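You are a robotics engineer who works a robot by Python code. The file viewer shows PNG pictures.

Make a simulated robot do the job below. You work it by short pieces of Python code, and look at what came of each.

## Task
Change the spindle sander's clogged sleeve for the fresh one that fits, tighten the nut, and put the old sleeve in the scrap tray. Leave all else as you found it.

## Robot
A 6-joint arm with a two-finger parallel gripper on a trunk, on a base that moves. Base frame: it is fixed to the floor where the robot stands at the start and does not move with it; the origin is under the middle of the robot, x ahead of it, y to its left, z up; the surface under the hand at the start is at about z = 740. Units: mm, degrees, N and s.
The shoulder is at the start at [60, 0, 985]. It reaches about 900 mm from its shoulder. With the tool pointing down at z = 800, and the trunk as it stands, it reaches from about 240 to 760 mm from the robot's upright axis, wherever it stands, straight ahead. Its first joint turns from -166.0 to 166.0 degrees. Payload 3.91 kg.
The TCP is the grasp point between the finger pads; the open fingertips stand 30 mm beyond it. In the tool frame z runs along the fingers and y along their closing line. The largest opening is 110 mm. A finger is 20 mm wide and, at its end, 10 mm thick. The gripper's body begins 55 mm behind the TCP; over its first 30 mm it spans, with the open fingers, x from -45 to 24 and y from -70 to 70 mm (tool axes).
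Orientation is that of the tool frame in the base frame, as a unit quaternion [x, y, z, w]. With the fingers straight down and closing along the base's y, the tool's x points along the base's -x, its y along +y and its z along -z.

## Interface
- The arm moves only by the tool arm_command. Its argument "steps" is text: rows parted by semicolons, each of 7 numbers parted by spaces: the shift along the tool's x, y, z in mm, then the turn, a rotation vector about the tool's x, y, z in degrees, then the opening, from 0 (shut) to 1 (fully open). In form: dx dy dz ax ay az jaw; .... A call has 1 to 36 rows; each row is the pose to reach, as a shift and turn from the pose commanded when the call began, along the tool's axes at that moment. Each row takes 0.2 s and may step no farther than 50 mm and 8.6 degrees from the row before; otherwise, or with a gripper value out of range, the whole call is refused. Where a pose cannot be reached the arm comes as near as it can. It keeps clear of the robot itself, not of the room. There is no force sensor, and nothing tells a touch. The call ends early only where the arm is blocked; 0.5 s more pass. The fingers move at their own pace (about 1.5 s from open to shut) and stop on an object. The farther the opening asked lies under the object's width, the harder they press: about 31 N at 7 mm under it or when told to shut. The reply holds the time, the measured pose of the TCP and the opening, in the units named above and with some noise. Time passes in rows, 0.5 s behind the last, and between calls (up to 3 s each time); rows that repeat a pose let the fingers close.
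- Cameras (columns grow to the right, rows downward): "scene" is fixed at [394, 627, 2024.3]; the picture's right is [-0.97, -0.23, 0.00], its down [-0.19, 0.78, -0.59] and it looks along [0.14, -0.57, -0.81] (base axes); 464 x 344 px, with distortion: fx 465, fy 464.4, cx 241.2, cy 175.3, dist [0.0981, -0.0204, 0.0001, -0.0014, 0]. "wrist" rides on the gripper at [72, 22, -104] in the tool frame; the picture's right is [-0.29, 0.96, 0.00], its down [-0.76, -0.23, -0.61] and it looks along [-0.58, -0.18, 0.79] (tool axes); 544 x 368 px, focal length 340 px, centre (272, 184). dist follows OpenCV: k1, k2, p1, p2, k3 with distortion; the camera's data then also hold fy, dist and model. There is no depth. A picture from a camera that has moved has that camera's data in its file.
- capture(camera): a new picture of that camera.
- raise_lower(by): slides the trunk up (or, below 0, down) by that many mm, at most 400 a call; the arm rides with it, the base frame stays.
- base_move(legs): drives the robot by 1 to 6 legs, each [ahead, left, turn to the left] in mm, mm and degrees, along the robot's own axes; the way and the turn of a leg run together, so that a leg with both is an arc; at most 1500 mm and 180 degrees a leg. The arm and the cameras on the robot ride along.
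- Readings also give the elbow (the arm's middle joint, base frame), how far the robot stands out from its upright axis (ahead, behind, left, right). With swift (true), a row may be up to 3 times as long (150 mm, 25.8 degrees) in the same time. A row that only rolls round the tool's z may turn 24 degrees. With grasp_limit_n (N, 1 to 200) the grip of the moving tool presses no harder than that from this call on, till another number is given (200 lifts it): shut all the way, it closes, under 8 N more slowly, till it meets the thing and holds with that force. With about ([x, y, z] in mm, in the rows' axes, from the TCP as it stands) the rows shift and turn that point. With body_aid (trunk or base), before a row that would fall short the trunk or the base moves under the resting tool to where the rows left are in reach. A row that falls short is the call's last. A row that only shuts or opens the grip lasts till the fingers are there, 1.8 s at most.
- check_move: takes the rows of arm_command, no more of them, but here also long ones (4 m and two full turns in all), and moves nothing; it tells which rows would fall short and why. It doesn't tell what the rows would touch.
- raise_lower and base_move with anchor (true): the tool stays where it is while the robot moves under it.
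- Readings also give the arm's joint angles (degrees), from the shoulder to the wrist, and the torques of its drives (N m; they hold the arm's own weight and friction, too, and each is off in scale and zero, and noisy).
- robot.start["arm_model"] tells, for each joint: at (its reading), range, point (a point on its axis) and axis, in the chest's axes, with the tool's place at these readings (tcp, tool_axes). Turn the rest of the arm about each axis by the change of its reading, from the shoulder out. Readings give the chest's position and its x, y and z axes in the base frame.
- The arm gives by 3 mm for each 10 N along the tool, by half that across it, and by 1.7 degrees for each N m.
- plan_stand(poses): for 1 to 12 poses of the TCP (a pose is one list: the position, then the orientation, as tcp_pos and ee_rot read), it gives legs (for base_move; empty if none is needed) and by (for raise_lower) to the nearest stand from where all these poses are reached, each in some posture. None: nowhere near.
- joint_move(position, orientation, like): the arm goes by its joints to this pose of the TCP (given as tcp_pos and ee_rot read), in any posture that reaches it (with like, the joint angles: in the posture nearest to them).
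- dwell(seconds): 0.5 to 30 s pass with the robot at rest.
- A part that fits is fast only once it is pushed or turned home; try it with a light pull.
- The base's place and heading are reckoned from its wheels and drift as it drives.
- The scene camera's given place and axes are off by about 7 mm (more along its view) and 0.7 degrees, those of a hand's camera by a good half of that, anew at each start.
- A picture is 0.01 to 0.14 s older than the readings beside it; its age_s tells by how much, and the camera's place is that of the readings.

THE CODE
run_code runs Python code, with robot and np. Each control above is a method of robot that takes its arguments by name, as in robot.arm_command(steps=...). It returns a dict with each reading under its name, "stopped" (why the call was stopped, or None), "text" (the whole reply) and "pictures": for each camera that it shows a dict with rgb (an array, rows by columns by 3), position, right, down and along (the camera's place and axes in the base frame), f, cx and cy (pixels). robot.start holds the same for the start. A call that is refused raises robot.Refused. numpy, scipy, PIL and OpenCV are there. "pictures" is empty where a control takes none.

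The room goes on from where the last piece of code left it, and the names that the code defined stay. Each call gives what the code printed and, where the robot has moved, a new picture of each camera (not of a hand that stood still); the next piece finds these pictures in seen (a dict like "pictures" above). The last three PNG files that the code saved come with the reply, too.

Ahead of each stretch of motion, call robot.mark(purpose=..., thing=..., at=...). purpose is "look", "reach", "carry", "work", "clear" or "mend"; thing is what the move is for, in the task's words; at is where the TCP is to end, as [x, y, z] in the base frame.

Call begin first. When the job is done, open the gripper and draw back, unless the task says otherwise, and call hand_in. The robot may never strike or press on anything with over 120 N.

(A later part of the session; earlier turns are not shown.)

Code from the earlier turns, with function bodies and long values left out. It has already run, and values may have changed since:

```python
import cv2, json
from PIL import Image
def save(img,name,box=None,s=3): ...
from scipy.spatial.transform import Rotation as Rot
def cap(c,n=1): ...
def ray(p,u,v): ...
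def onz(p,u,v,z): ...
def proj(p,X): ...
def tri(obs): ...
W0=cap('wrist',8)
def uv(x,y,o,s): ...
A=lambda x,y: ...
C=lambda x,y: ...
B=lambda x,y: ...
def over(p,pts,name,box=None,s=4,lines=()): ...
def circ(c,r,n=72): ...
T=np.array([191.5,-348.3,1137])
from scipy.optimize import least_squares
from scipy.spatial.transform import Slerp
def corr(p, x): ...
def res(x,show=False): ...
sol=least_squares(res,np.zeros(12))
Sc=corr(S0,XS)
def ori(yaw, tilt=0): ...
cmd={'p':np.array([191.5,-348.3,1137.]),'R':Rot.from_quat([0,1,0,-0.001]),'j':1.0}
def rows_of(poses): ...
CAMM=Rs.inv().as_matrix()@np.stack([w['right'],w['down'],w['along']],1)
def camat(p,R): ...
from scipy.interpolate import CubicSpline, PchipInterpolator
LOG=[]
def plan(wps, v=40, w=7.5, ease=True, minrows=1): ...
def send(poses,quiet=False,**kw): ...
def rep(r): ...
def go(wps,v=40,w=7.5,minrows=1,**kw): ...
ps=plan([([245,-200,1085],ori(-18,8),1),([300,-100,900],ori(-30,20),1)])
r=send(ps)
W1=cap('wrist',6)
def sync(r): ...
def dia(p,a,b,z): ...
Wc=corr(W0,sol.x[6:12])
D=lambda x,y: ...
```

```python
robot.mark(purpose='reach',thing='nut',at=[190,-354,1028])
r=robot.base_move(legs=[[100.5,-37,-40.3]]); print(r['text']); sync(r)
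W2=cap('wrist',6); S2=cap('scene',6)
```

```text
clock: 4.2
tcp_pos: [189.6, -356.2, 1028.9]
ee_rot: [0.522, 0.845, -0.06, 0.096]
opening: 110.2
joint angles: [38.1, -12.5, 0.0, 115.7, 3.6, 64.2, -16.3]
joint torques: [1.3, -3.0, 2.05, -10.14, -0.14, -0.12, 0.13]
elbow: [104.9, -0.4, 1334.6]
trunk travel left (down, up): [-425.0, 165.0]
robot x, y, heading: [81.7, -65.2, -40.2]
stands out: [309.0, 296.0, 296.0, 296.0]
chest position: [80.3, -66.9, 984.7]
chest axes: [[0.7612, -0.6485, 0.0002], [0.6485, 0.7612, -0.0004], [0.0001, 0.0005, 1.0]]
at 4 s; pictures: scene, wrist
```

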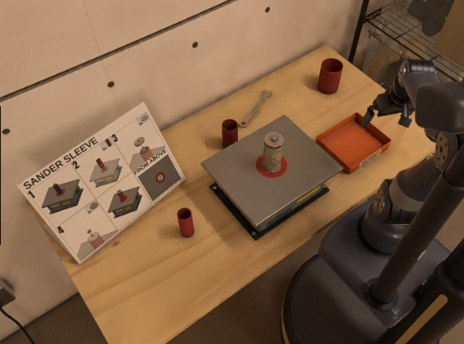

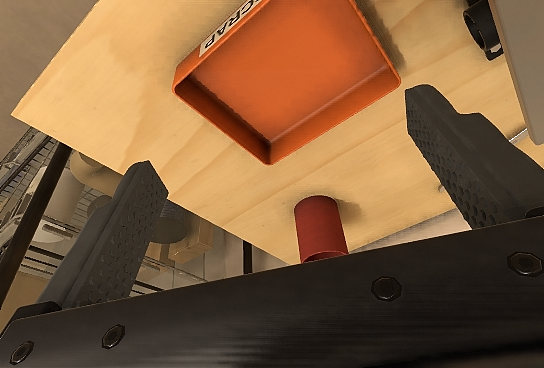

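```python
def send(poses,quiet=False,**kw):
    r=None
    for i in range(0,len(poses),36):
        ch=poses[i:i+36]
        r=robot.arm_command(steps=rows_of(ch),**kw); LOG.append(r)
        cmd['p'],cmd['R'],cmd['j']=np.array(ch[-1][0],float),ch[-1][1],ch[-1][2]
        if r['stopped'] or 'out of reach' in r['text'] or 'block' in r['text']:
            print('ENDED EARLY',r['stopped'],r['text']); rep(r); sync(r); r['early']=True; return r
    if not quiet: rep(r)
    return r
VIEWS={}
def shot(name,n=6):
    p=cap('wrist',n); VIEWS[name]=p; p['cmd']=(cmd['p'].copy(),cmd['R']); return p
ps=plan([([350,-310,1085],ori(-45,4),0.8),([478,-228,1075],ori(-30),0.6)])
print(len(ps),robot.check_move(steps=rows_of(ps))['text'])
robot.mark(purpose='look',thing='nut',at=[478,-228,1075])
r=send(ps)
W3=shot('n1'); save(W3['rgb'],'a.png',(170,40,350,200),6)
```

```text
9 would fall short: row 1, 2, 3, 4, 5, 6, 7, 8, 9 (row 1: the arm would meet the robot's body; short by 24.0 mm and 3.0 degrees; another posture of the arm reaches the last pose; with body_aid the robot looks for a place from which the rows are in reach)
ENDED EARLY None clock: 4.7
tcp_pos: [190.1, -355.2, 1028.9]
ee_rot: [0.521, 0.846, -0.061, 0.096]
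opening: 106.9
joint angles: [37.7, -12.7, 0.0, 115.8, 3.5, 64.2, -15.9]
joint torques: [2.01, -2.54, 2.01, -10.4, -0.04, -0.06, 0.04]
elbow: [102.7, 0.6, 1334.6]
out of reach, approached as far as the arm can: row 1 (row 1: the arm would meet the robot's body; short by 26.0 mm and 3.0 degrees)
joints allow a turn about the tool's z of: [180.0, -150.0]
trunk travel left (down, up): [-425.0, 165.0]
robot x, y, heading: [81.7, -65.1, -40.2]
stands out: [309.0, 296.0, 296.0, 296.0]
chest position: [80.3, -67.0, 984.7]
chest axes: [[0.7617, -0.6479, 0.0002], [0.6479, 0.7617, -0.0004], [0.0001, 0.0004, 1.0]]
t 4.7 tcp [190.1, -355.2, 1028.9] err [-287.9 -127.2  -46.1] rot err [ -9.76  -8.96 -33.11] open 106.9 q [37.7, -12.7, 0.0, 115.8, 3.5, 64.2, -15.9] tau [2.01, -2.54, 2.01, -10.4, -0.04, -0.06, 0.04]
at 5 s; pictures: scene, wrist, a.png
```

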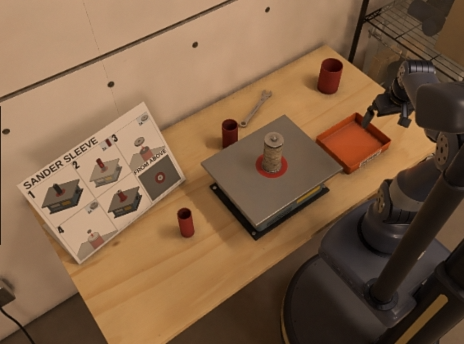

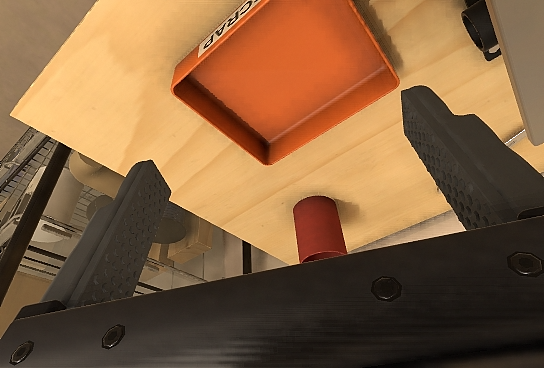

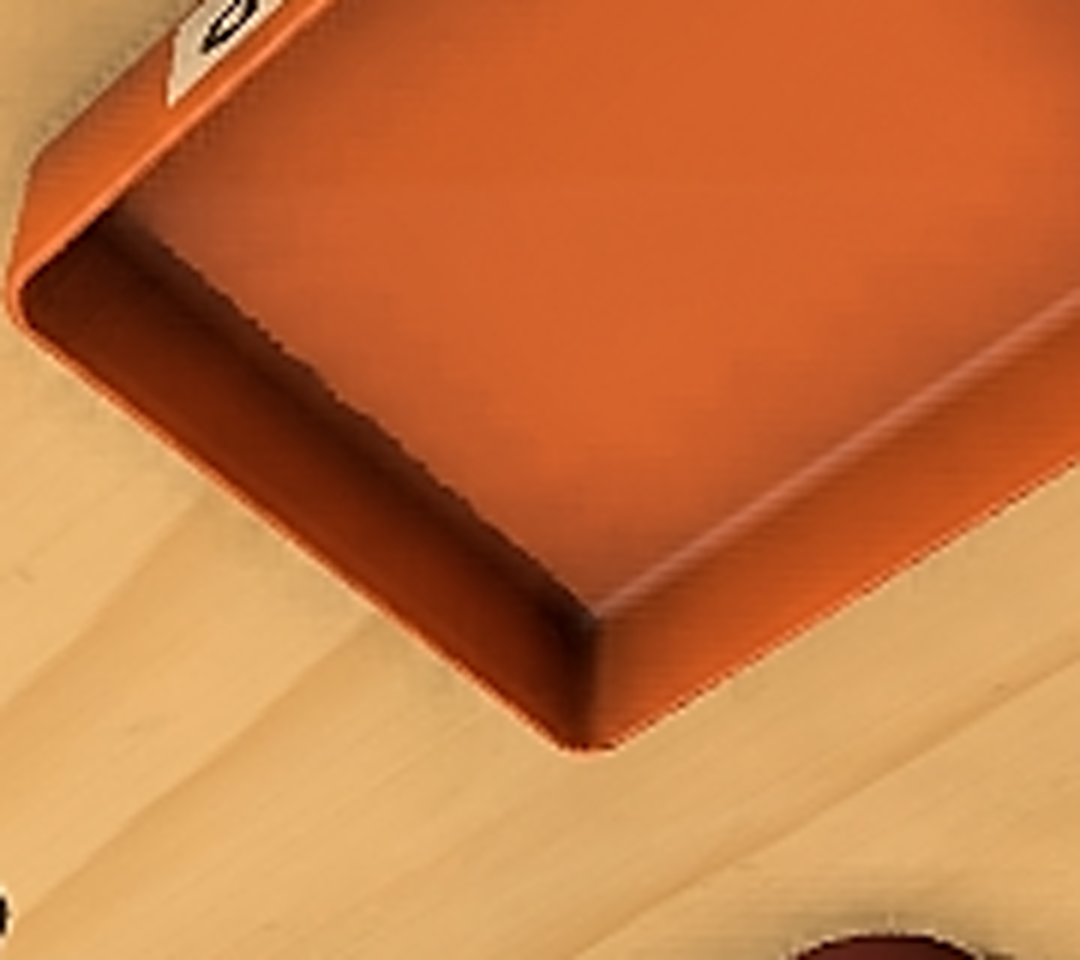

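```python
def ok(ps):
    t=robot.check_move(steps=rows_of(ps[:36]))['text']
    if 'every row is in reach' not in t: print('CHECK:',t); return False
    return True
ps=plan([([265,-385,1060],ori(-55,6),0.9),([390,-315,1085],ori(-40,1),0.75),([478,-228,1075],ori(-30),0.6)])
print(len(ps))
if ok(ps):
    robot.mark(purpose='look',thing='nut',at=[478,-228,1075])
    r=send(ps)
    W3=shot('n1'); save(W3['rgb'],'a.png',(170,40,350,200),6)
```

```text
10
t 7.8 tcp [477.5, -229.2, 1076.2] err [-0.5 -1.2  1.2] rot err [ 0.22 -0.06  0.2 ] open 65.6 q [-20.9, 11.1, 0.0, 85.1, 0.1, 83.7, 10.3] tau [1.88, -11.9, 2.1, -10.66, -0.1, 0.14, 0.04]
at 8 s; pictures: scene, wrist, a.png
```

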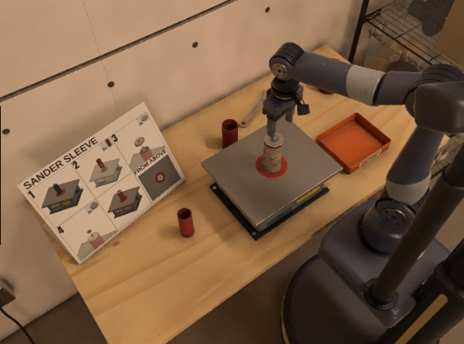

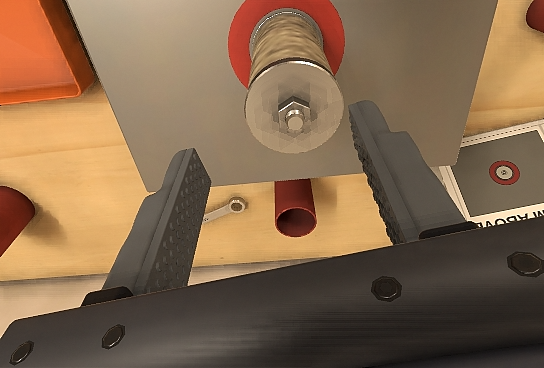

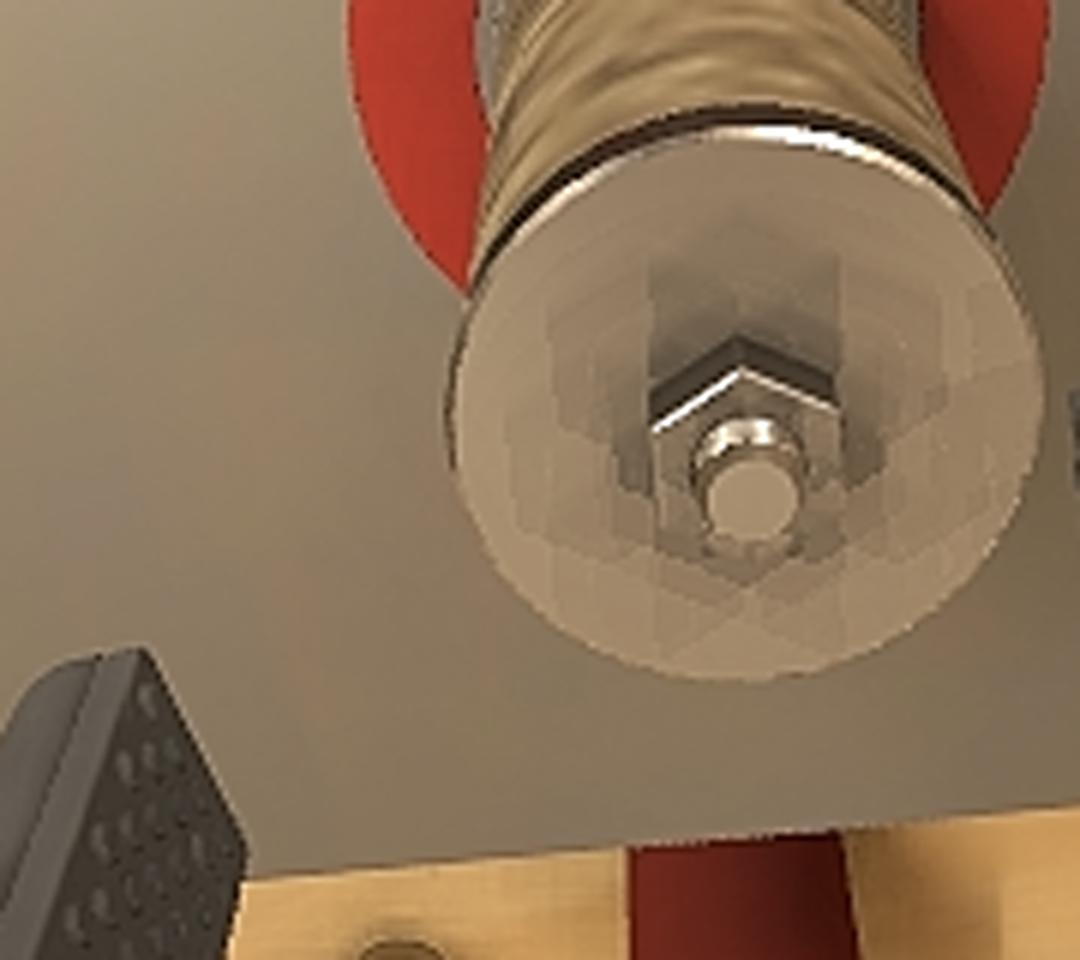

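```python
ps_=[robot.capture(camera='wrist')['pictures']['wrist'] for _ in range(8)]
print(np.array([p['position'] for p in ps_])); print(np.array([p['along'] for p in ps_])*100)
E=lambda x,y:uv(x,y,(170,40),6)
for z in (995,1003,1010):
    print(z,[onz(W3,*E(*q),z)[:2] for q in [(742,372),(652,431),(838,411),(750,587)]],'washer',onz(W3,*E(455,410),z)[:2],onz(W3,*E(1043,400),z)[:2],dia(W3,E(455,410),E(1043,400),z))
print(tri([(W3,*E(752,499)),(Sc,*A(591,402))]))
print('ring',tri([(W3,237.3,205.5),(W0,*C(450,316)),(Sc,*A(372,305))]),onz(W3,237.3,205.5,747))
print('mid',tri([(W3,296,221.5),(Sc,*A(280,312))]))
save(W3['rgb'],'a.png',(255,80,335,150),14)
save(cv2.rotate(W3['rgb'][110:230,440:544],cv2.ROTATE_180),'b.png',None,8)
save(W3['rgb'],'c.png',(195,170,325,245),8)
```

```text
[[ 426.8 -177.2 1180.6]
 [ 426.8 -177.2 1180.6]
 [ 426.8 -177.2 1180.6]
 [ 426.8 -177.2 1180.6]
 [ 426.8 -177.2 1180.6]
 [ 426.8 -177.2 1180.6]
 [ 426.8 -177.2 1180.6]
 [ 426.8 -177.2 1180.6]]
[[ 41.83 -44.23 -79.33]
 [ 41.83 -44.23 -79.33]
 [ 41.83 -44.23 -79.33]
 [ 41.83 -44.23 -79.33]
 [ 41.83 -44.23 -79.33]
 [ 41.83 -44.23 -79.33]
 [ 41.83 -44.23 -79.33]
 [ 41.83 -44.23 -79.33]]
995 [array([ 492.23, -228.39]), array([ 490.2 , -238.81]), array([ 501.97, -224.78]), array([ 509.78, -244.44])] washer [ 474.62 -250.45] [ 515.67 -210.25] 57.447931474339754
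1003 [array([ 489.41, -226.18]), array([ 487.46, -236.15]), array([ 498.73, -222.73]), array([ 506.2 , -241.54])] washer [ 472.56 -247.29] [ 511.84 -208.83] 54.97172753148024
1010 [array([ 486.94, -224.25]), array([ 485.07, -233.83]), array([ 495.89, -220.93]), array([ 503.07, -239.  ])] washer [ 470.76 -244.53] [ 508.49 -207.58] 52.80504908147823
(array([ 494.27, -231.02, 1008.76]), [np.float64(2.92), np.float64(2.92)])
ring (array([ 640.64, -485.63,  753.82]), [np.float64(1.56), np.float64(0.4), np.float64(1.2)]) [ 644.24 -492.5   747.  ]
mid (array([ 662.73, -380.66,  856.4 ]), [np.float64(0.73), np.float64(0.73)])
at 8 s; pictures: a.png, b.png, c.png
```

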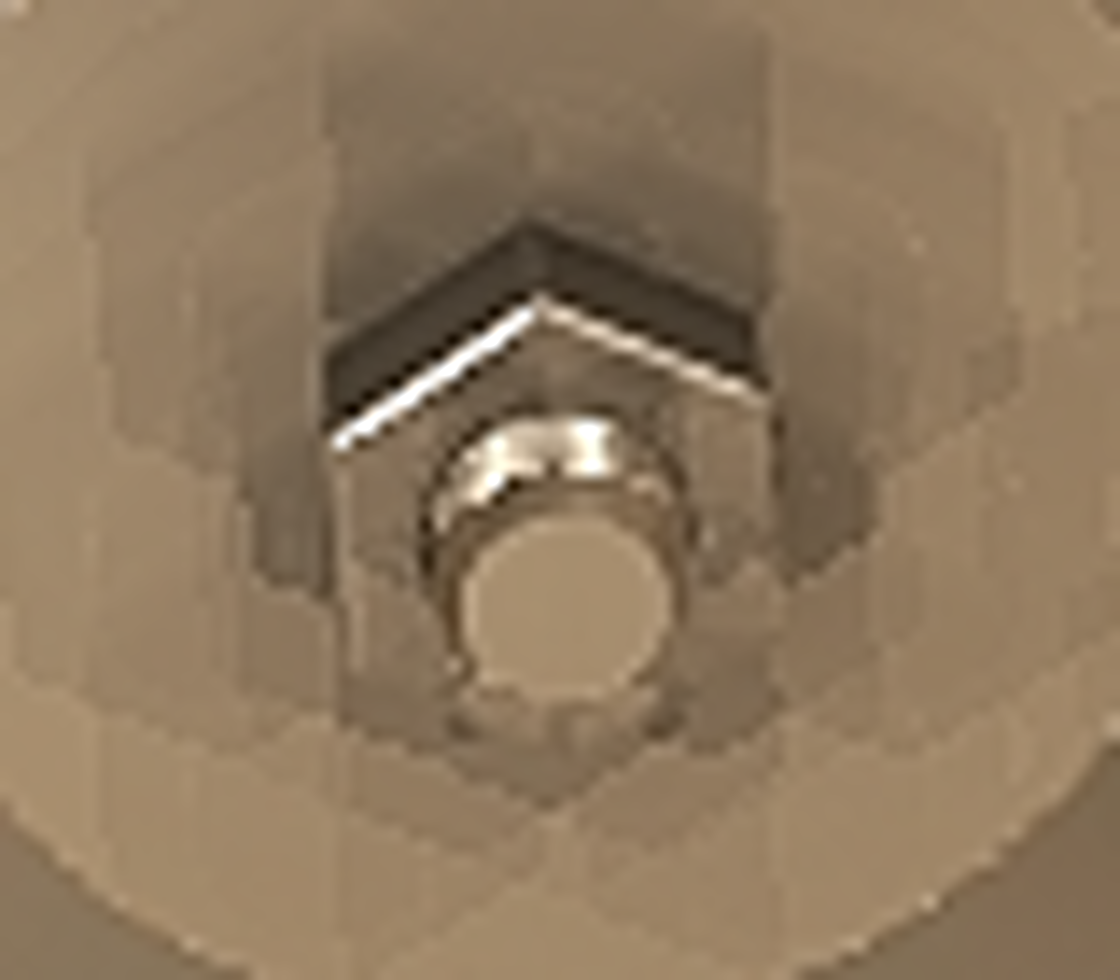

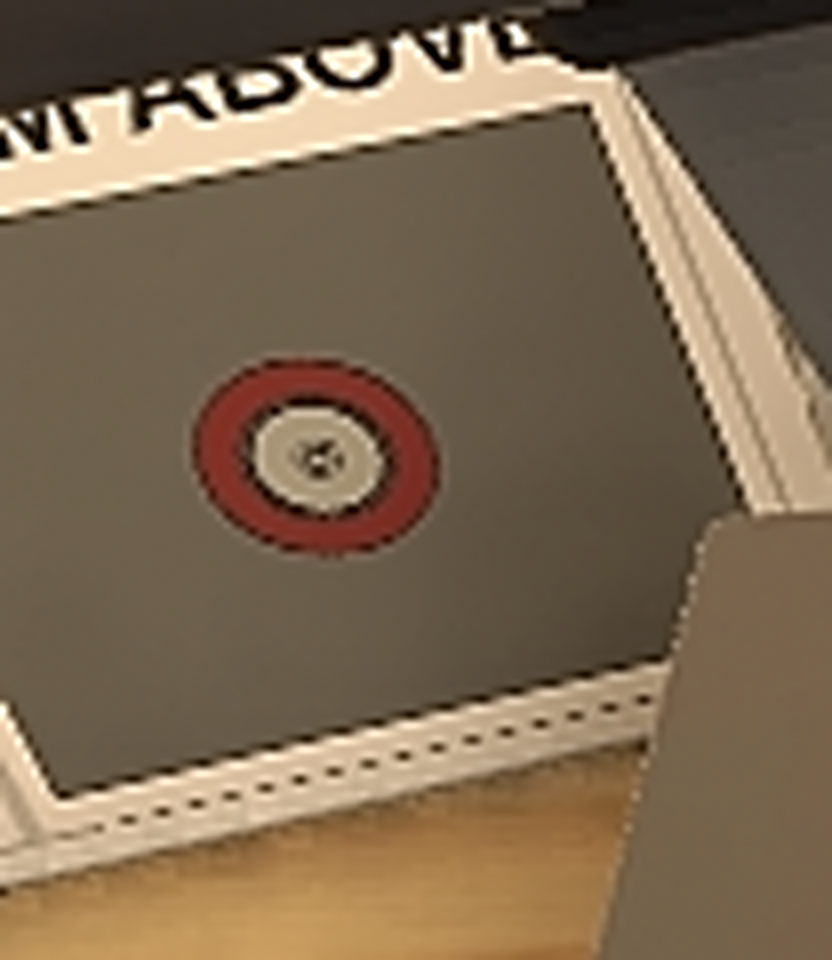

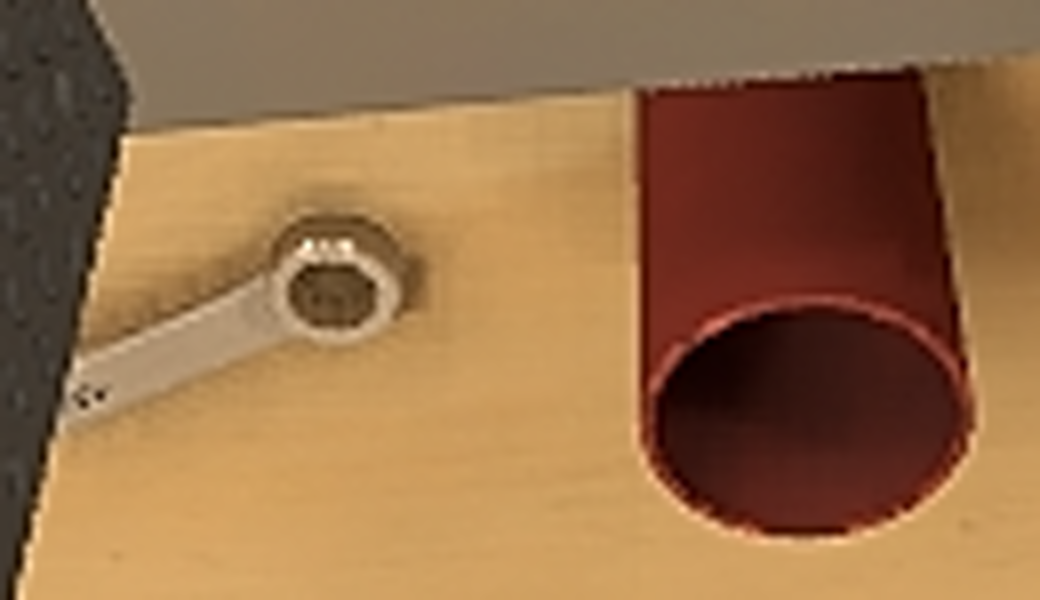

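```python
def intool(p,pos,q):
    Ri=Rot.from_quat(q).inv(); M=Ri.as_matrix()@np.stack([p['right'],p['down'],p['along']],1)
    return Ri.apply(p['position']-pos),np.degrees(Rot.from_matrix(M@CAMM.T).as_rotvec())
print(intool(W0,T,robot.start['ee_rot']),W0['position'])
print(intool(W1,LOG[0]['tcp_pos'],LOG[0]['ee_rot']))
print(intool(W2,[189.6,-356.2,1028.9],[0.522, 0.845, -0.06, 0.096]))
print(intool(VIEWS['n1'],LOG[-1]['tcp_pos'],LOG[-1]['ee_rot']))
print(intool(W3,cmd['p'],cmd['R'].as_quat()))
print(seen['wrist']['position'],seen['wrist']['along'])
print(LOG[-1]['text'])
AM=robot.start['arm_model']
def fk(r,q=None):
    q=np.array(r['joint angles'] if q is None else q); Rm=np.eye(3); t=np.zeros(3); ax=[];pt=[]
    for i in range(7):
        a=np.array(AM['axis'][i],float); p=np.array(AM['point'][i],float)
        ax.append(Rm@a); pt.append(Rm@p+t)
        if not a.any(): continue
        Ri=Rot.from_rotvec(a/np.linalg.norm(a)*np.radians(q[i]-AM['at'][i])).as_matrix()
        t=t+Rm@(p-Ri@p); Rm=Rm@Ri
    Cm=np.array(r['chest axes']).T; c=np.array(r['chest position'])
    return Cm@(Rm@AM['tcp']+t)+c,Rot.from_matrix(Cm@Rm@np.array(AM['tool_axes']).T),np.array(ax)@Cm.T,np.array(pt)@Cm.T+c
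for r in LOG: print(fk(r)[0],r['tcp_pos'])
```

```text
(array([  72.61,   20.2 , -103.75]), array([-0.,  0., -0.])) [ 119.1 -328.1 1240.9]
(array([  70.72,   20.8 , -104.5 ]), array([0.08, 0.08, 0.14]))
(array([  71.6 ,   22.6 , -104.11]), array([0.01, 0.07, 0.08]))
(array([  69.94,   20.34, -104.25]), array([ 0.24, -0.01,  0.02]))
(array([  69.74,   18.39, -105.6 ]), array([ 0.02,  0.04, -0.19]))
[ 426.8 -177.2 1180.6] [ 0.42 -0.44 -0.79]
clock: 7.8
tcp_pos: [477.5, -229.2, 1076.2]
ee_rot: [0.257, 0.966, 0.002, 0.0]
opening: 65.6
joint angles: [-20.9, 11.1, 0.0, 85.1, 0.1, 83.7, 10.3]
joint torques: [1.88, -11.9, 2.1, -10.66, -0.1, 0.14, 0.04]
elbow: [161.7, -120.1, 1345.6]
joints allow a turn about the tool's z of: [160.0, -180.0]
trunk travel left (down, up): [-425.0, 165.0]
robot x, y, heading: [81.7, -65.1, -40.2]
stands out: [457.0, 296.0, 296.0, 296.0]
chest position: [81.2, -66.5, 984.8]
chest axes: [[0.7618, -0.6479, -0.0003], [0.6479, 0.7618, -0.0007], [0.0007, 0.0003, 1.0]]
[ 269.24 -147.52 1026.84] [268.1, -147.7, 1027.9]
[ 190.14 -354.13 1028.39] [190.1, -355.2, 1028.9]
[ 477.69 -228.75 1076.48] [477.5, -229.2, 1076.2]
at 8 s; pictures: none, as the robot has not moved
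```

```python
def gam(img,g=0.6): return (255*(img/255.)**g).astype(np.uint8)
def crop(img,box,s): return cv2.resize(img[box[1]:box[3],box[0]:box[2]],None,fx=s,fy=s,interpolation=cv2.INTER_CUBIC)
def grid(img,box,s,step=10):
    c=crop(img,box,s).copy()
    for u in range((box[0]//step+1)*step,box[2],step):
        x=int((u-box[0]+.5)*s-.5); cv2.line(c,(x,0),(x,8),(0,255,0),1); cv2.putText(c,str(u),(x-12,20),0,.4,(0,255,0))
    for v in range((box[1]//step+1)*step,box[3],step):
        y=int((v-box[1]+.5)*s-.5); cv2.line(c,(0,y),(8,y),(0,255,0),1); cv2.putText(c,str(v),(10,y+4),0,.4,(0,255,0))
    return c
Image.fromarray(np.hstack([crop(gam(W2['rgb']),(115,150,175,220),10),crop(gam(W2['rgb']),(395,75,455,145),10)])).save('a.png')
Image.fromarray(np.hstack([crop(gam(W3['rgb']),(160,140,220,210),10),crop(gam(W3['rgb']),(340,90,400,160),10)])).save('b.png')
save(gam(W2['rgb']),'c.png',None,2)
```

```text
at 8 s; pictures: a.png, b.png, c.png
```

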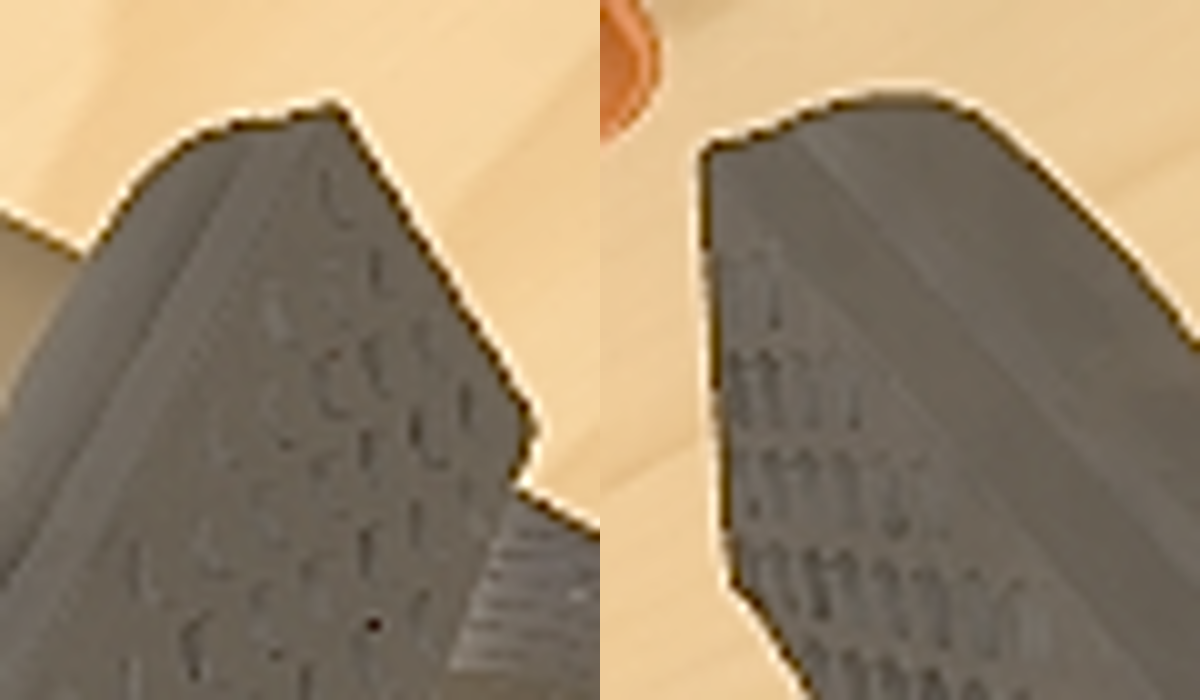

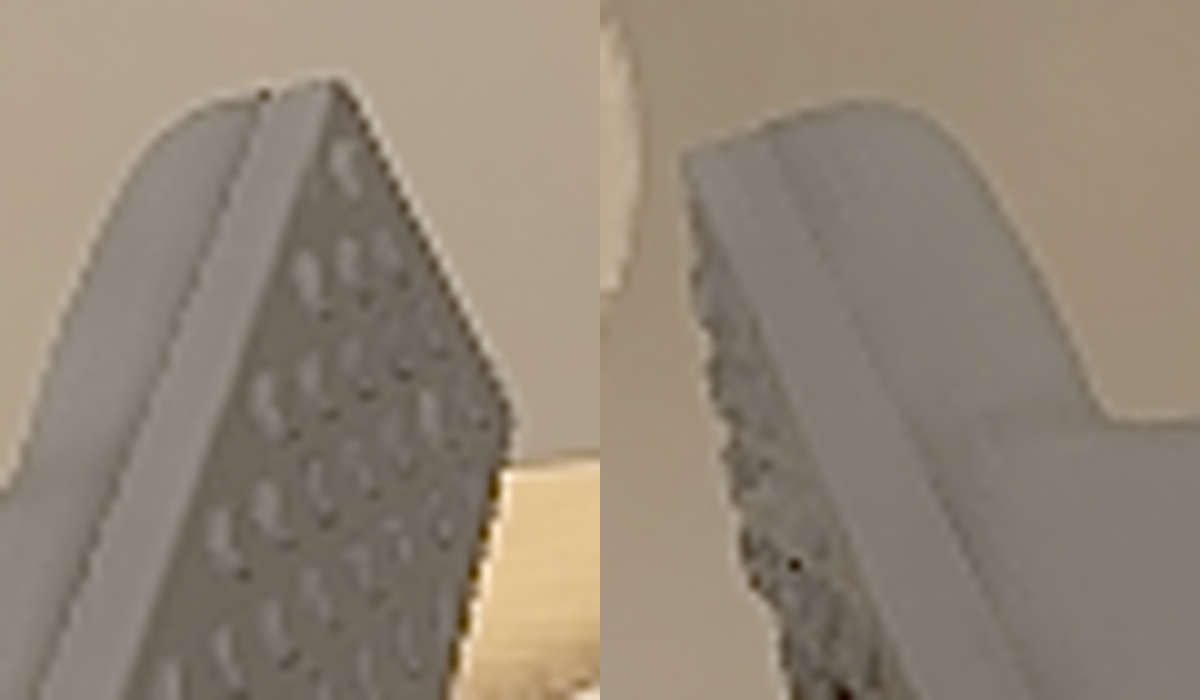

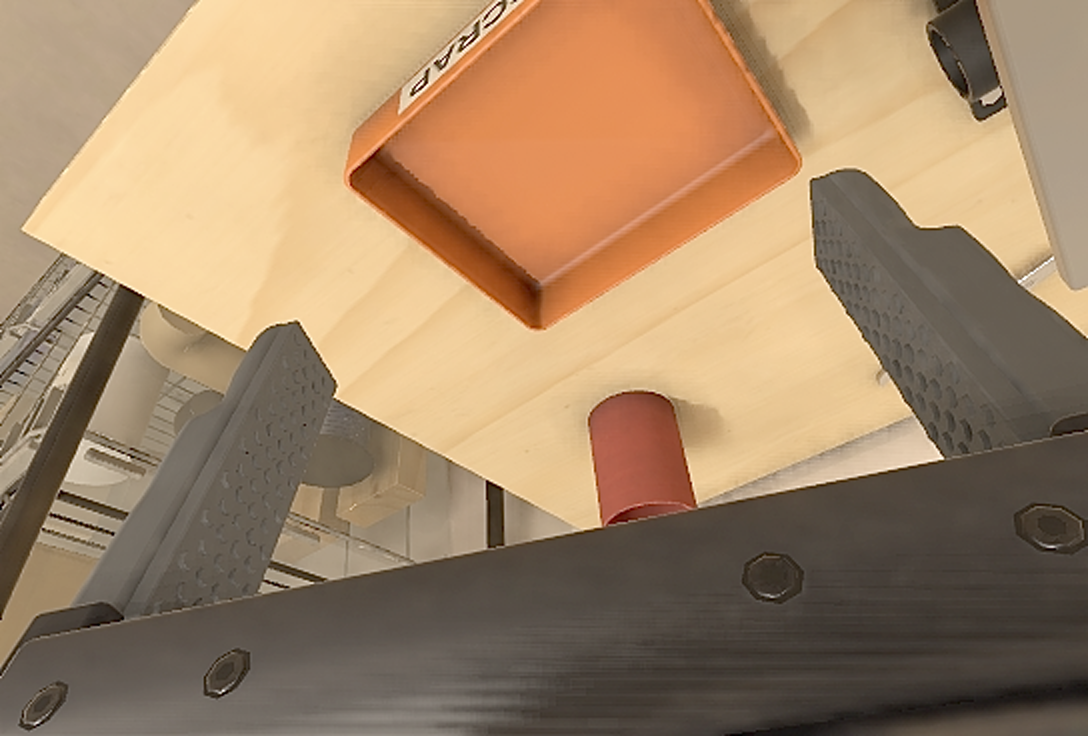

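```python
CAMM=Rot.from_matrix(CAMM).as_matrix(); CAMp=np.array([72.,22,-104])
tc0={'position':CAMp,'right':CAMM[:,0],'down':CAMM[:,1],'along':CAMM[:,2],'f':339.9,'cx':272.,'cy':184.}
FING=[((10,-55.05,30),uv(338,97,(115,150),10)),((-10,-55.05,30),uv(540,425,(115,150),10)),((10,55.05,30),uv(100,147,(395,75),10)),((-10,55.05,30),uv(128,582,(395,75),10)),
((10,-32.9,30),uv(336,74,(160,140),10)),((-10,-32.9,30),uv(518,412,(160,140),10)),((10,32.9,30),uv(82,153,(340,90),10)),((-10,32.9,30),uv(150,585,(340,90),10))]
def resf(x):
    c=corr(tc0,x[:6]); X=np.array([f[0] for f in FING],float); X[:,0]*=x[6]; 
    return np.r_[(proj(c,X)-np.array([f[1] for f in FING])).ravel()/.4,x[:3]/4,x[3:6]/.3,(x[6]-1)/.1]
s=least_squares(resf,np.r_[np.zeros(6),1]); print(s.x,s.fun[:16]*.4); tc=corr(tc0,s.x[:6]); print(tc['position'])
```

```text
[-0.89 -5.87  6.7   0.   -0.12 -0.15  0.98] [-0.69 -0.3  -0.03  0.26  0.21  0.39  0.29  0.49  0.69 -0.45  0.49  0.86
 -0.74  0.36 -0.18 -1.65]
[ 72.8   21.32 -95.11]
at 8 s; pictures: none, as the robot has not moved
```

```python
TC=dict(tc); TC['position']=np.array([72.8,21.3,-104.]); TIP=21.1
def camw(p,R):
    q={k:TC[k] for k in('f','cx','cy')}; q['position']=np.array(p)+R.apply(TC['position'])
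    for k in('right','down','along'): q[k]=R.apply(TC[k])
    return q
def shot(name,n=6,r=None):
    r=r or LOG[-1]; p=cap('wrist',n)
    Rc=Rot.from_matrix(np.stack([p['right'],p['down'],p['along']],1)@CAMM.T); Rr=Rot.from_quat(r['ee_rot']); pf,Rf,_,_=fk(r)
    R=Rot.concatenate([Rc,Rr,Rf]).mean(); pc=p['position']-R.apply([72,22,-104]); pr=np.array(r['tcp_pos'])
    P_=(pc+pr+pf)/3
    q=camw(P_,R); q.update(rgb=p['rgb'],P=P_,R=R,cmd=(cmd['p'].copy(),cmd['R']),r=r,est=np.array([pc,pr,pf])); VIEWS[name]=q
    print(name,'est-cmd',P_-cmd['p'],(q['est']-cmd['p']).round(1).tolist(),'rot',np.degrees((R*cmd['R'].inv()).as_rotvec()))
    return q
def hexa(c,af,ang):
    t=np.radians(ang+60*np.arange(7)); return np.array(c,float)+af/np.sqrt(3)*np.stack([np.cos(t),np.sin(t),0*t],1)
from scipy.ndimage import map_coordinates, gaussian_filter
def edges(p,curve,rng=3,sign=0,minc=4):
    # sub-pixel edge points near a projected curve
    U=proj(p,curve); t=np.gradient(U,axis=0); t/=np.linalg.norm(t,axis=1)[:,None]; nr=np.c_[t[:,1],-t[:,0]]
    im=gaussian_filter(p['rgb'].astype(float),(.6,.6,0)); s=np.arange(-rng,rng+.01,.1); out=[]
    for u,n in zip(U,nr):
        q=u+s[:,None]*n
        if q.min()<2 or q[:,0].max()>im.shape[1]-3 or q[:,1].max()>im.shape[0]-3: continue
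        pr=np.stack([map_coordinates(im[...,k],[q[:,1],q[:,0]],order=1) for k in range(3)],1)
        g=np.linalg.norm(pr[10:]-pr[:-10],axis=1); i=g.argmax()
        if g[i]>minc and 0<i<len(g)-1: out.append(q[i+5])
    return np.array(out)
def fitcirc(p,U,z):
    X=np.array([onz(p,*u,z)[:2] for u in U])
    s=least_squares(lambda x:np.linalg.norm(X-x[:2],axis=1)-x[2],np.r_[X.mean(0),20],loss='soft_l1',f_scale=.15)
    return s.x,np.median(abs(s.fun))
V=shot('n1')
F_=lambda x,y:uv(x,y,(255,80),14)
for z in (995,1000,1005):
    H=np.array([onz(V,*F_(*q),z) for q in [(538,297),(328,443),(776,395),(548,808)]]); print(z,(H[0]+H[3])/2,np.linalg.norm(H[0]-H[3])*.866,np.linalg.norm(H[1]-H[2]),np.degrees(np.arctan2(*(H[2]-H[1])[[1,0]])),np.degrees(np.arctan2(*(H[0]-H[3])[[1,0]])))
c=(onz(V,*F_(538,297),1000)+onz(V,*F_(548,808),1000))/2
over(V,[],'a.png',(235,50,355,165),9,lines=[hexa(c,17,139),hexa(c-[0,0,8],17,139),circ(c-[0,0,8],28.5),circ(c+[0,0,8],4)])
```

```text
n1 est-cmd [-0.14 -1.95  1.41] [[0.4, -3.9, 1.5], [-0.5, -1.2, 1.2], [-0.3, -0.8, 1.5]] rot [ 0.09 -0.03  0.2 ]
995 [ 498.73 -234.7   995.  ] 20.892110813942296 18.87652434521769 50.07541466845349 136.6332469667585
1000 [ 496.75 -233.1  1000.  ] 20.328884574040103 18.36763589808743 50.075414668453554 136.63324696675843
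1005 [ 494.77 -231.5  1005.  ] 19.765658334137896 17.858747450957264 50.0754146684534 136.6332469667584
at 8 s; pictures: a.png
```

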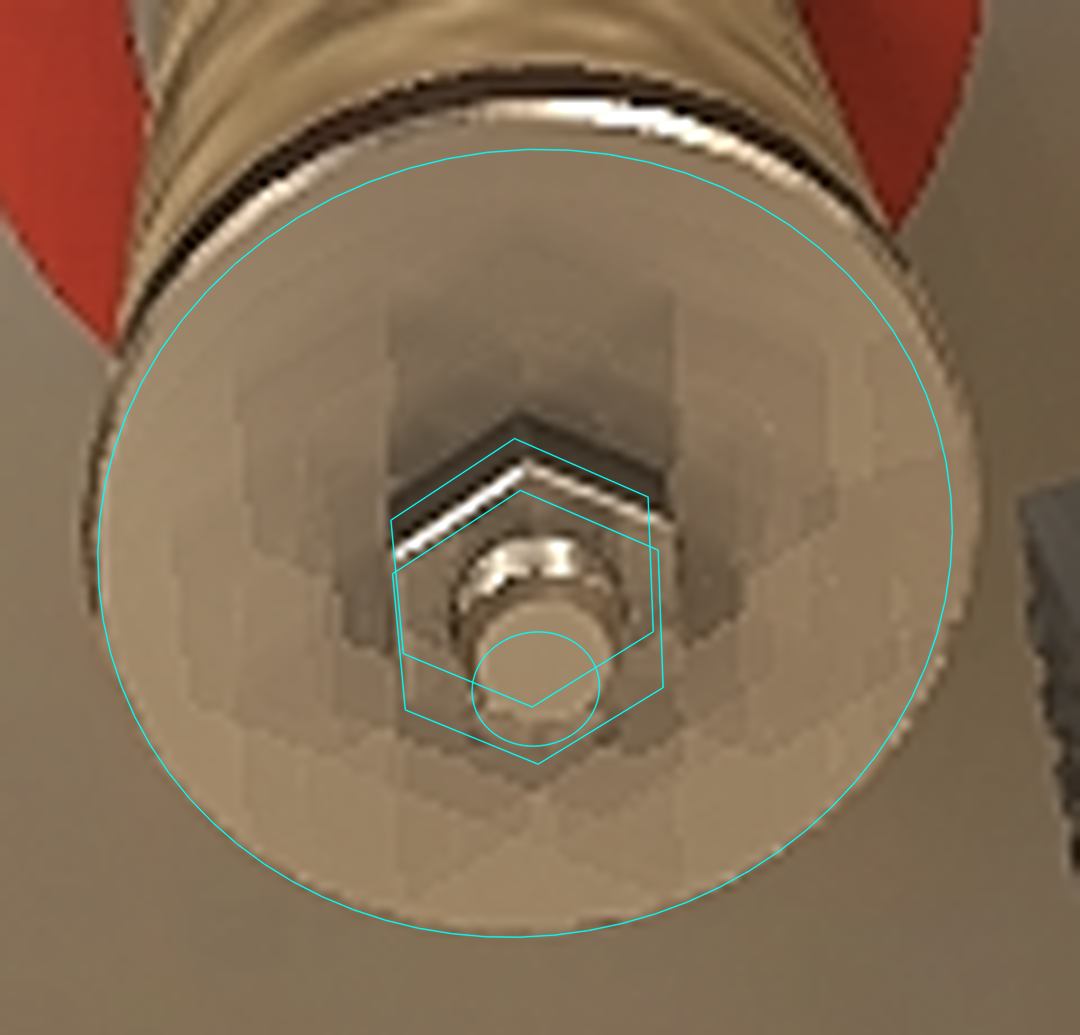

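```python
ps=plan([([493,-229,1066],ori(-160),0.42)],v=40,w=7.5)
print(len(ps))
robot.mark(purpose='reach',thing='nut',at=[493,-229,1066])
if ok(ps):
    try:
        r=send(plan([([493,-229,1066],ori(-160),0.42)],v=40,w=20))
    except robot.Refused as ex:
        print('refused',ex); r=send(ps)
    V=shot('n2'); save(V['rgb'],'a.png',(205,30,345,170),8)
```

```text
20
refused row 2 steps farther than a row can; nothing moved
t 12.2 tcp [494.6, -230.3, 1066.3] err [ 1.6 -1.3  0.3] rot err [-0.13  0.09 -0.08] open 46.4 q [-21.6, 13.8, 0.0, 83.8, -0.1, 82.5, 141.3] tau [1.72, -13.16, 2.09, -10.58, -0.12, 0.08, 0.03]
n2 est-cmd [ 0.82 -1.86  0.38] [[0.9, -3.3, 0.8], [1.6, -1.3, 0.3], [-0.1, -0.9, 0.0]] rot [-0.07  0.14 -0.1 ]
at 12 s; pictures: scene, wrist, a.png
```

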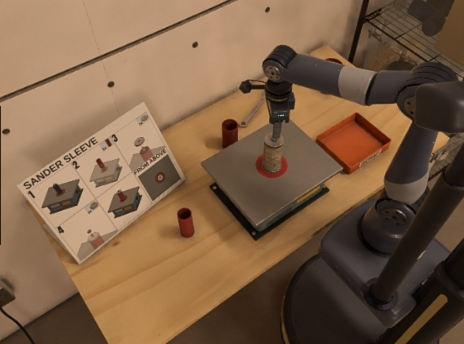

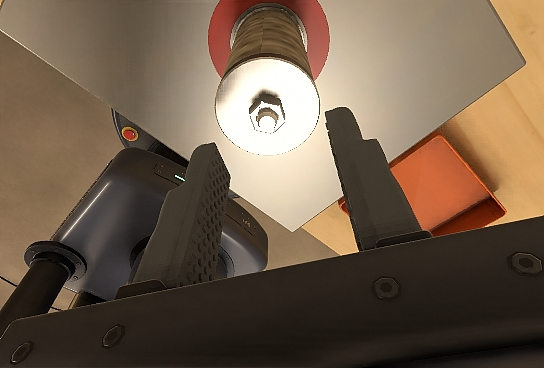

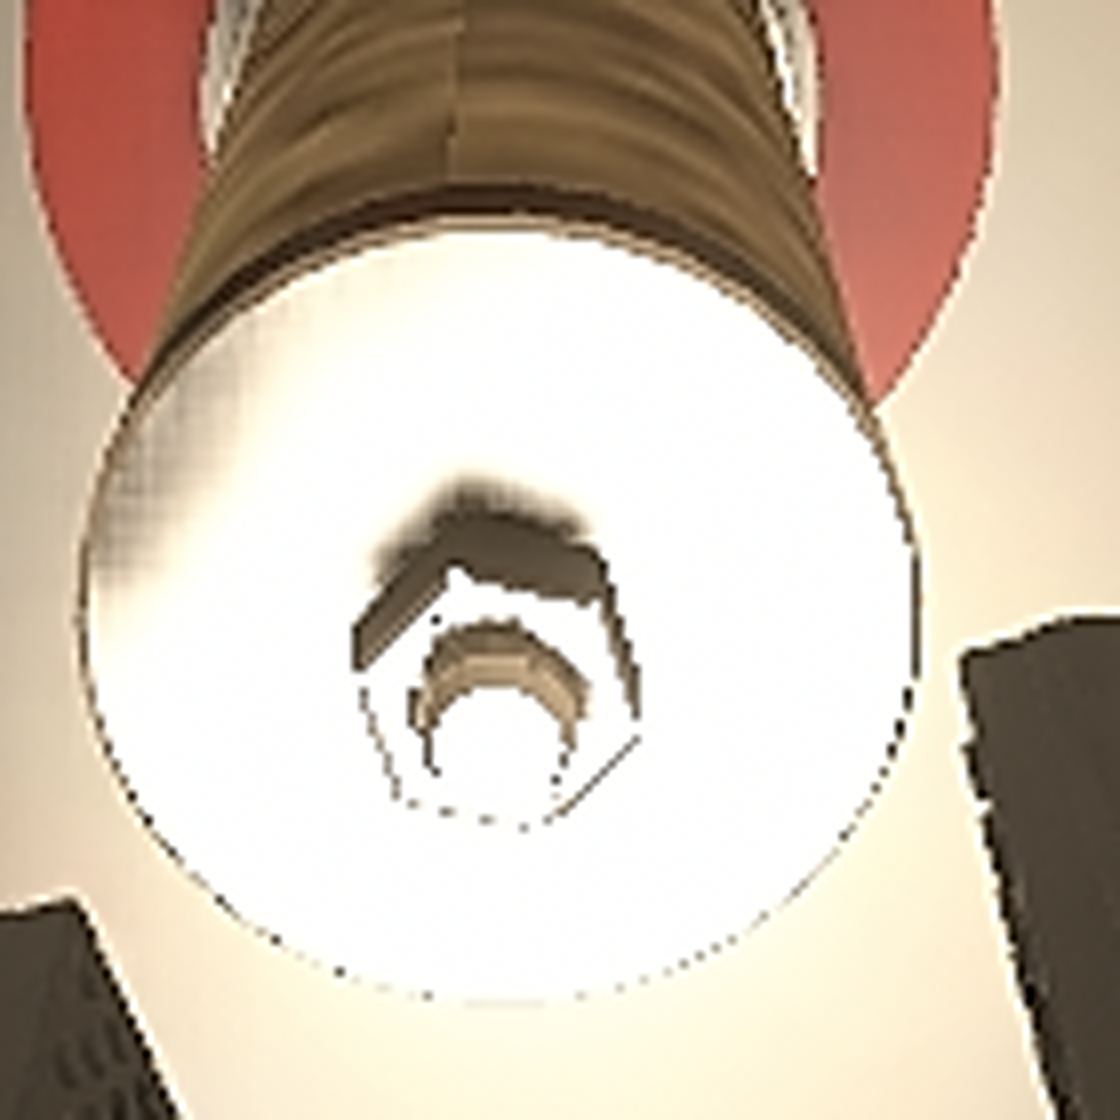

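```python
V1,V2=VIEWS['n1'],VIEWS['n2']
G=lambda x,y:uv(x,y,(205,30),8)
def arc(c,r,a0,a1,n=60):
    t=np.radians(np.linspace(a0,a1,n)); return np.array(c,float)+np.stack([r*np.cos(t),r*np.sin(t),0*t],1)
# far half of the washer's top rim
U1=np.array([uv(x,y,(235,50),9) for x,y in [(978,500),(960,620),(900,742),(760,872),(520,935),(300,890),(170,785),(100,630),(540,100),(250,215),(800,165)]])
U2=np.array([G(x,y) for x,y in [(85,630),(147,820),(277,940),(430,997),(600,992),(760,918),(850,830),(915,690),(918,600),(500,216),(250,287),(760,285)]])
for z in (985,990,995,1000,1005): print(z,fitcirc(V1,U1,z),fitcirc(V2,U2,z))
H2=[G(452,562),G(358,672),G(398,800),G(548,828),G(641,730),G(606,597)]
H1=[F_(538,297),F_(328,443),F_(776,395)]
for z in (995,1000,1005,1010):
    a=np.array([onz(V2,*u,z) for u in H2]); b=np.array([onz(V1,*u,z) for u in H1]); c=a.mean(0)
    print(z,c,np.linalg.norm(a-c,axis=1).mean()*1.732,(np.degrees(np.arctan2(*(a-c)[:,[1,0]].T))%60).round(1),b[1]+b[2]-b[0])
print('stud',tri([(V1,*F_(566,610)),(V2,*G(498,748))]))
```

```text
985 (array([ 498.61, -233.98,   30.98]), np.float64(0.17897081737882203)) (array([ 481.68, -227.68,   31.03]), np.float64(0.11970111708553333))
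990 (array([ 496.73, -232.48,   30.19]), np.float64(0.17692690085912588)) (array([ 484.06, -227.63,   30.19]), np.float64(0.11661078669317959))
995 (array([ 494.86, -230.99,   29.39]), np.float64(0.1747934324841829)) (array([ 486.44, -227.59,   29.36]), np.float64(0.1135203298931895))
1000 (array([ 492.99, -229.49,   28.6 ]), np.float64(0.17256337198379157)) (array([ 488.82, -227.54,   28.52]), np.float64(0.1104289902725224))
1005 (array([ 491.11, -227.99,   27.81]), np.float64(0.1702304659437317)) (array([ 491.2 , -227.49,   27.68]), np.float64(0.107336078226691))
995 [ 482.2 -227.8  995. ] 18.388719650838773 [20.4 20.8 19.7 21.5 20.2 20. ] [ 498.55 -233.28  995.  ]
1000 [ 484.7  -227.74 1000.  ] 17.863875840295883 [20.4 20.8 19.7 21.5 20.2 20. ] [ 496.58 -231.72 1000.  ]
1005 [ 487.2  -227.69 1005.  ] 17.339032029752964 [20.4 20.8 19.7 21.5 20.2 20. ] [ 494.6  -230.16 1005.  ]
1010 [ 489.7  -227.64 1010.  ] 16.814188219210035 [20.4 20.8 19.7 21.5 20.2 20. ] [ 492.62 -228.6  1010.  ]
stud (array([ 491.14, -227.62, 1019.38]), [np.float64(0.09), np.float64(0.09)])
at 12 s; pictures: none, as the robot has not moved
```

```python
AX=np.array([491.1,-227.6]); ZW=1005.
def washer(V,c,r=27.8,show=None,a0=-80,a1=80):
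    # fits the far rim and the sides; returns centre in the tool frame using the known radius
    look=np.degrees(np.arctan2(*(np.array(c)-V['position'])[[1,0]]))
    U=edges(V,arc(c,r,look+a0,look+a1),rng=4)
    return U
def tool(V,X): return V['R'].inv().apply(np.array(X)-V['P'])
robot.mark(purpose='reach',thing='nut',at=[490.4,-225.9,1027.5])
r=go([([490.4,-225.9,1037],ori(-159.6),0.28)],v=12)
V=shot('n3'); c=np.r_[AX,ZW]
over(V,[],'a.png',(205,60,355,200),7,lines=[hexa(c+[0,0,8.3],16.6,20.4),circ(c,27.8),circ(c+[0,0,14.4],4)])
```

```text
t 13.2 tcp [489.9, -228.7, 1037.6] err [-0.5 -2.8  0.6] rot err [-0.07 -0.25 -0.01] open 30.6 q [-21.8, 14.2, 0.0, 88.3, 0.1, 77.3, 141.0] tau [2.15, -12.96, 2.14, -10.43, -0.13, 0.02, 0.03]
n3 est-cmd [-0.22 -1.81  1.21] [[0.5, -1.8, 2.1], [-0.5, -2.8, 0.6], [-0.6, -0.8, 0.9]] rot [-0.02 -0.23 -0.  ]
at 13 s; pictures: scene, wrist, a.png
```

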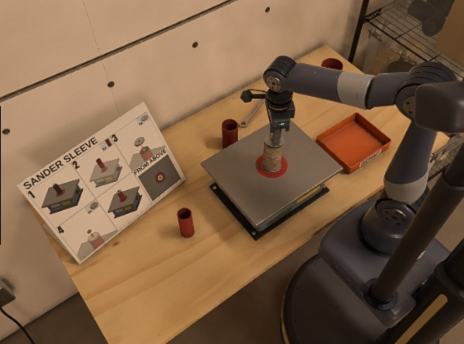

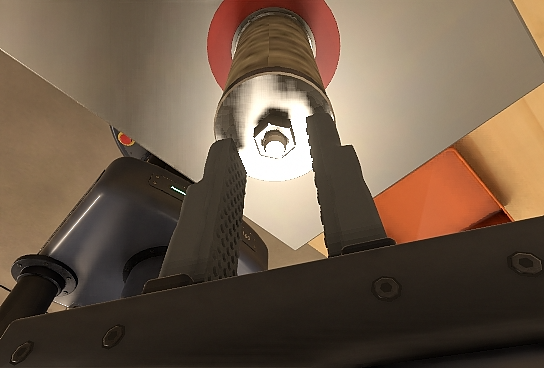

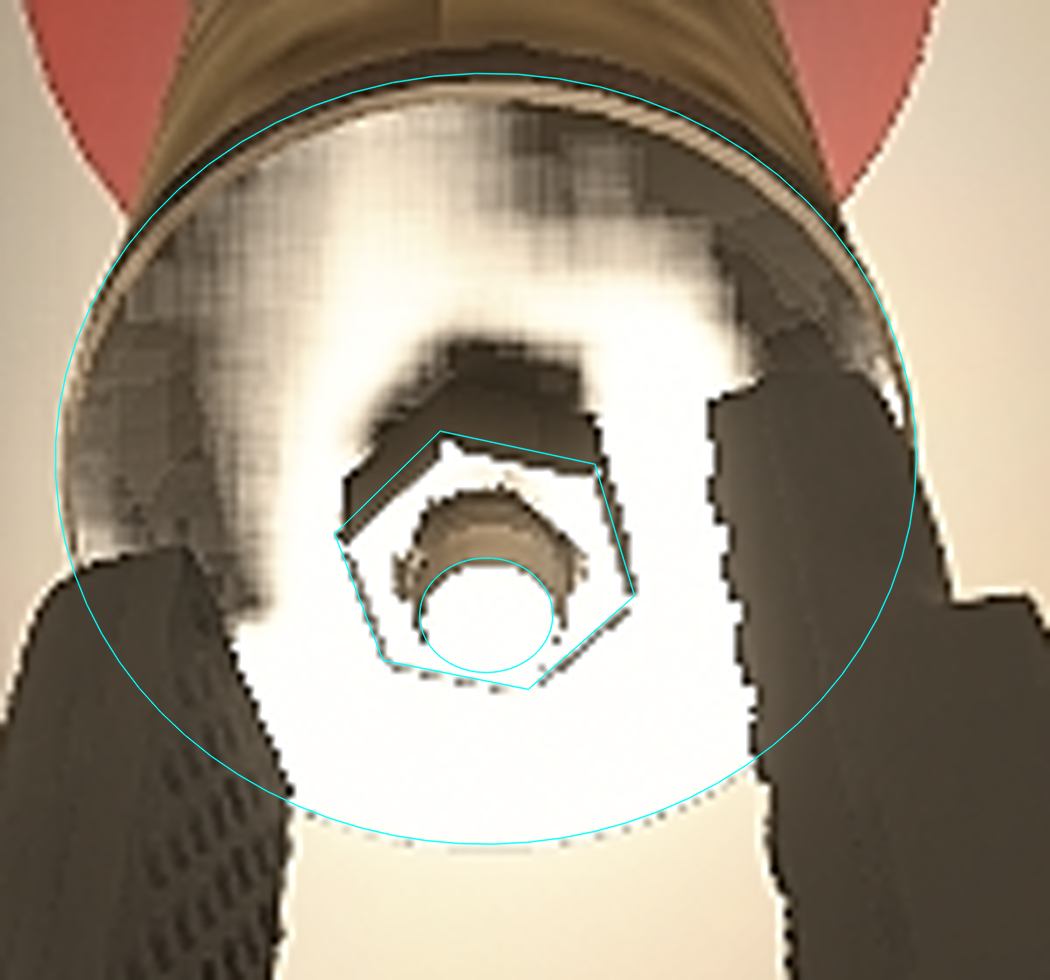

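```python
CX=np.array([490.6,-226.0])
p=np.r_[CX,1027.0]
r=send([(p+[0,0,6],ori(-159.6),.26),(p+[0,0,2.5],ori(-159.6),.26),(p,ori(-159.6),.26),(p,ori(-159.6),.26),(p,ori(-159.6),0)])
V=shot('n4')
over(V,[],'a.png',(205,60,355,200),7,lines=[hexa(c+[0,0,8.3],16.6,20.4),circ(c,27.8),circ(c+[0,0,14.4],4)])
```

```text
t 14.7 tcp [490.2, -228.4, 1027.6] err [-0.4 -2.4  0.6] rot err [ 0.09  0.13 -0.01] open 16.5 q [-21.9, 14.9, 0.0, 89.2, 0.0, 75.9, 141.1] tau [2.17, -12.45, 1.95, -10.19, -0.2, -0.03, 0.02]
n4 est-cmd [-0.19 -1.97  1.16] [[-0.0, -3.0, 1.7], [-0.4, -2.4, 0.6], [-0.1, -0.5, 1.1]] rot [0.06 0.11 0.  ]
at 15 s; pictures: scene, wrist, a.png
```

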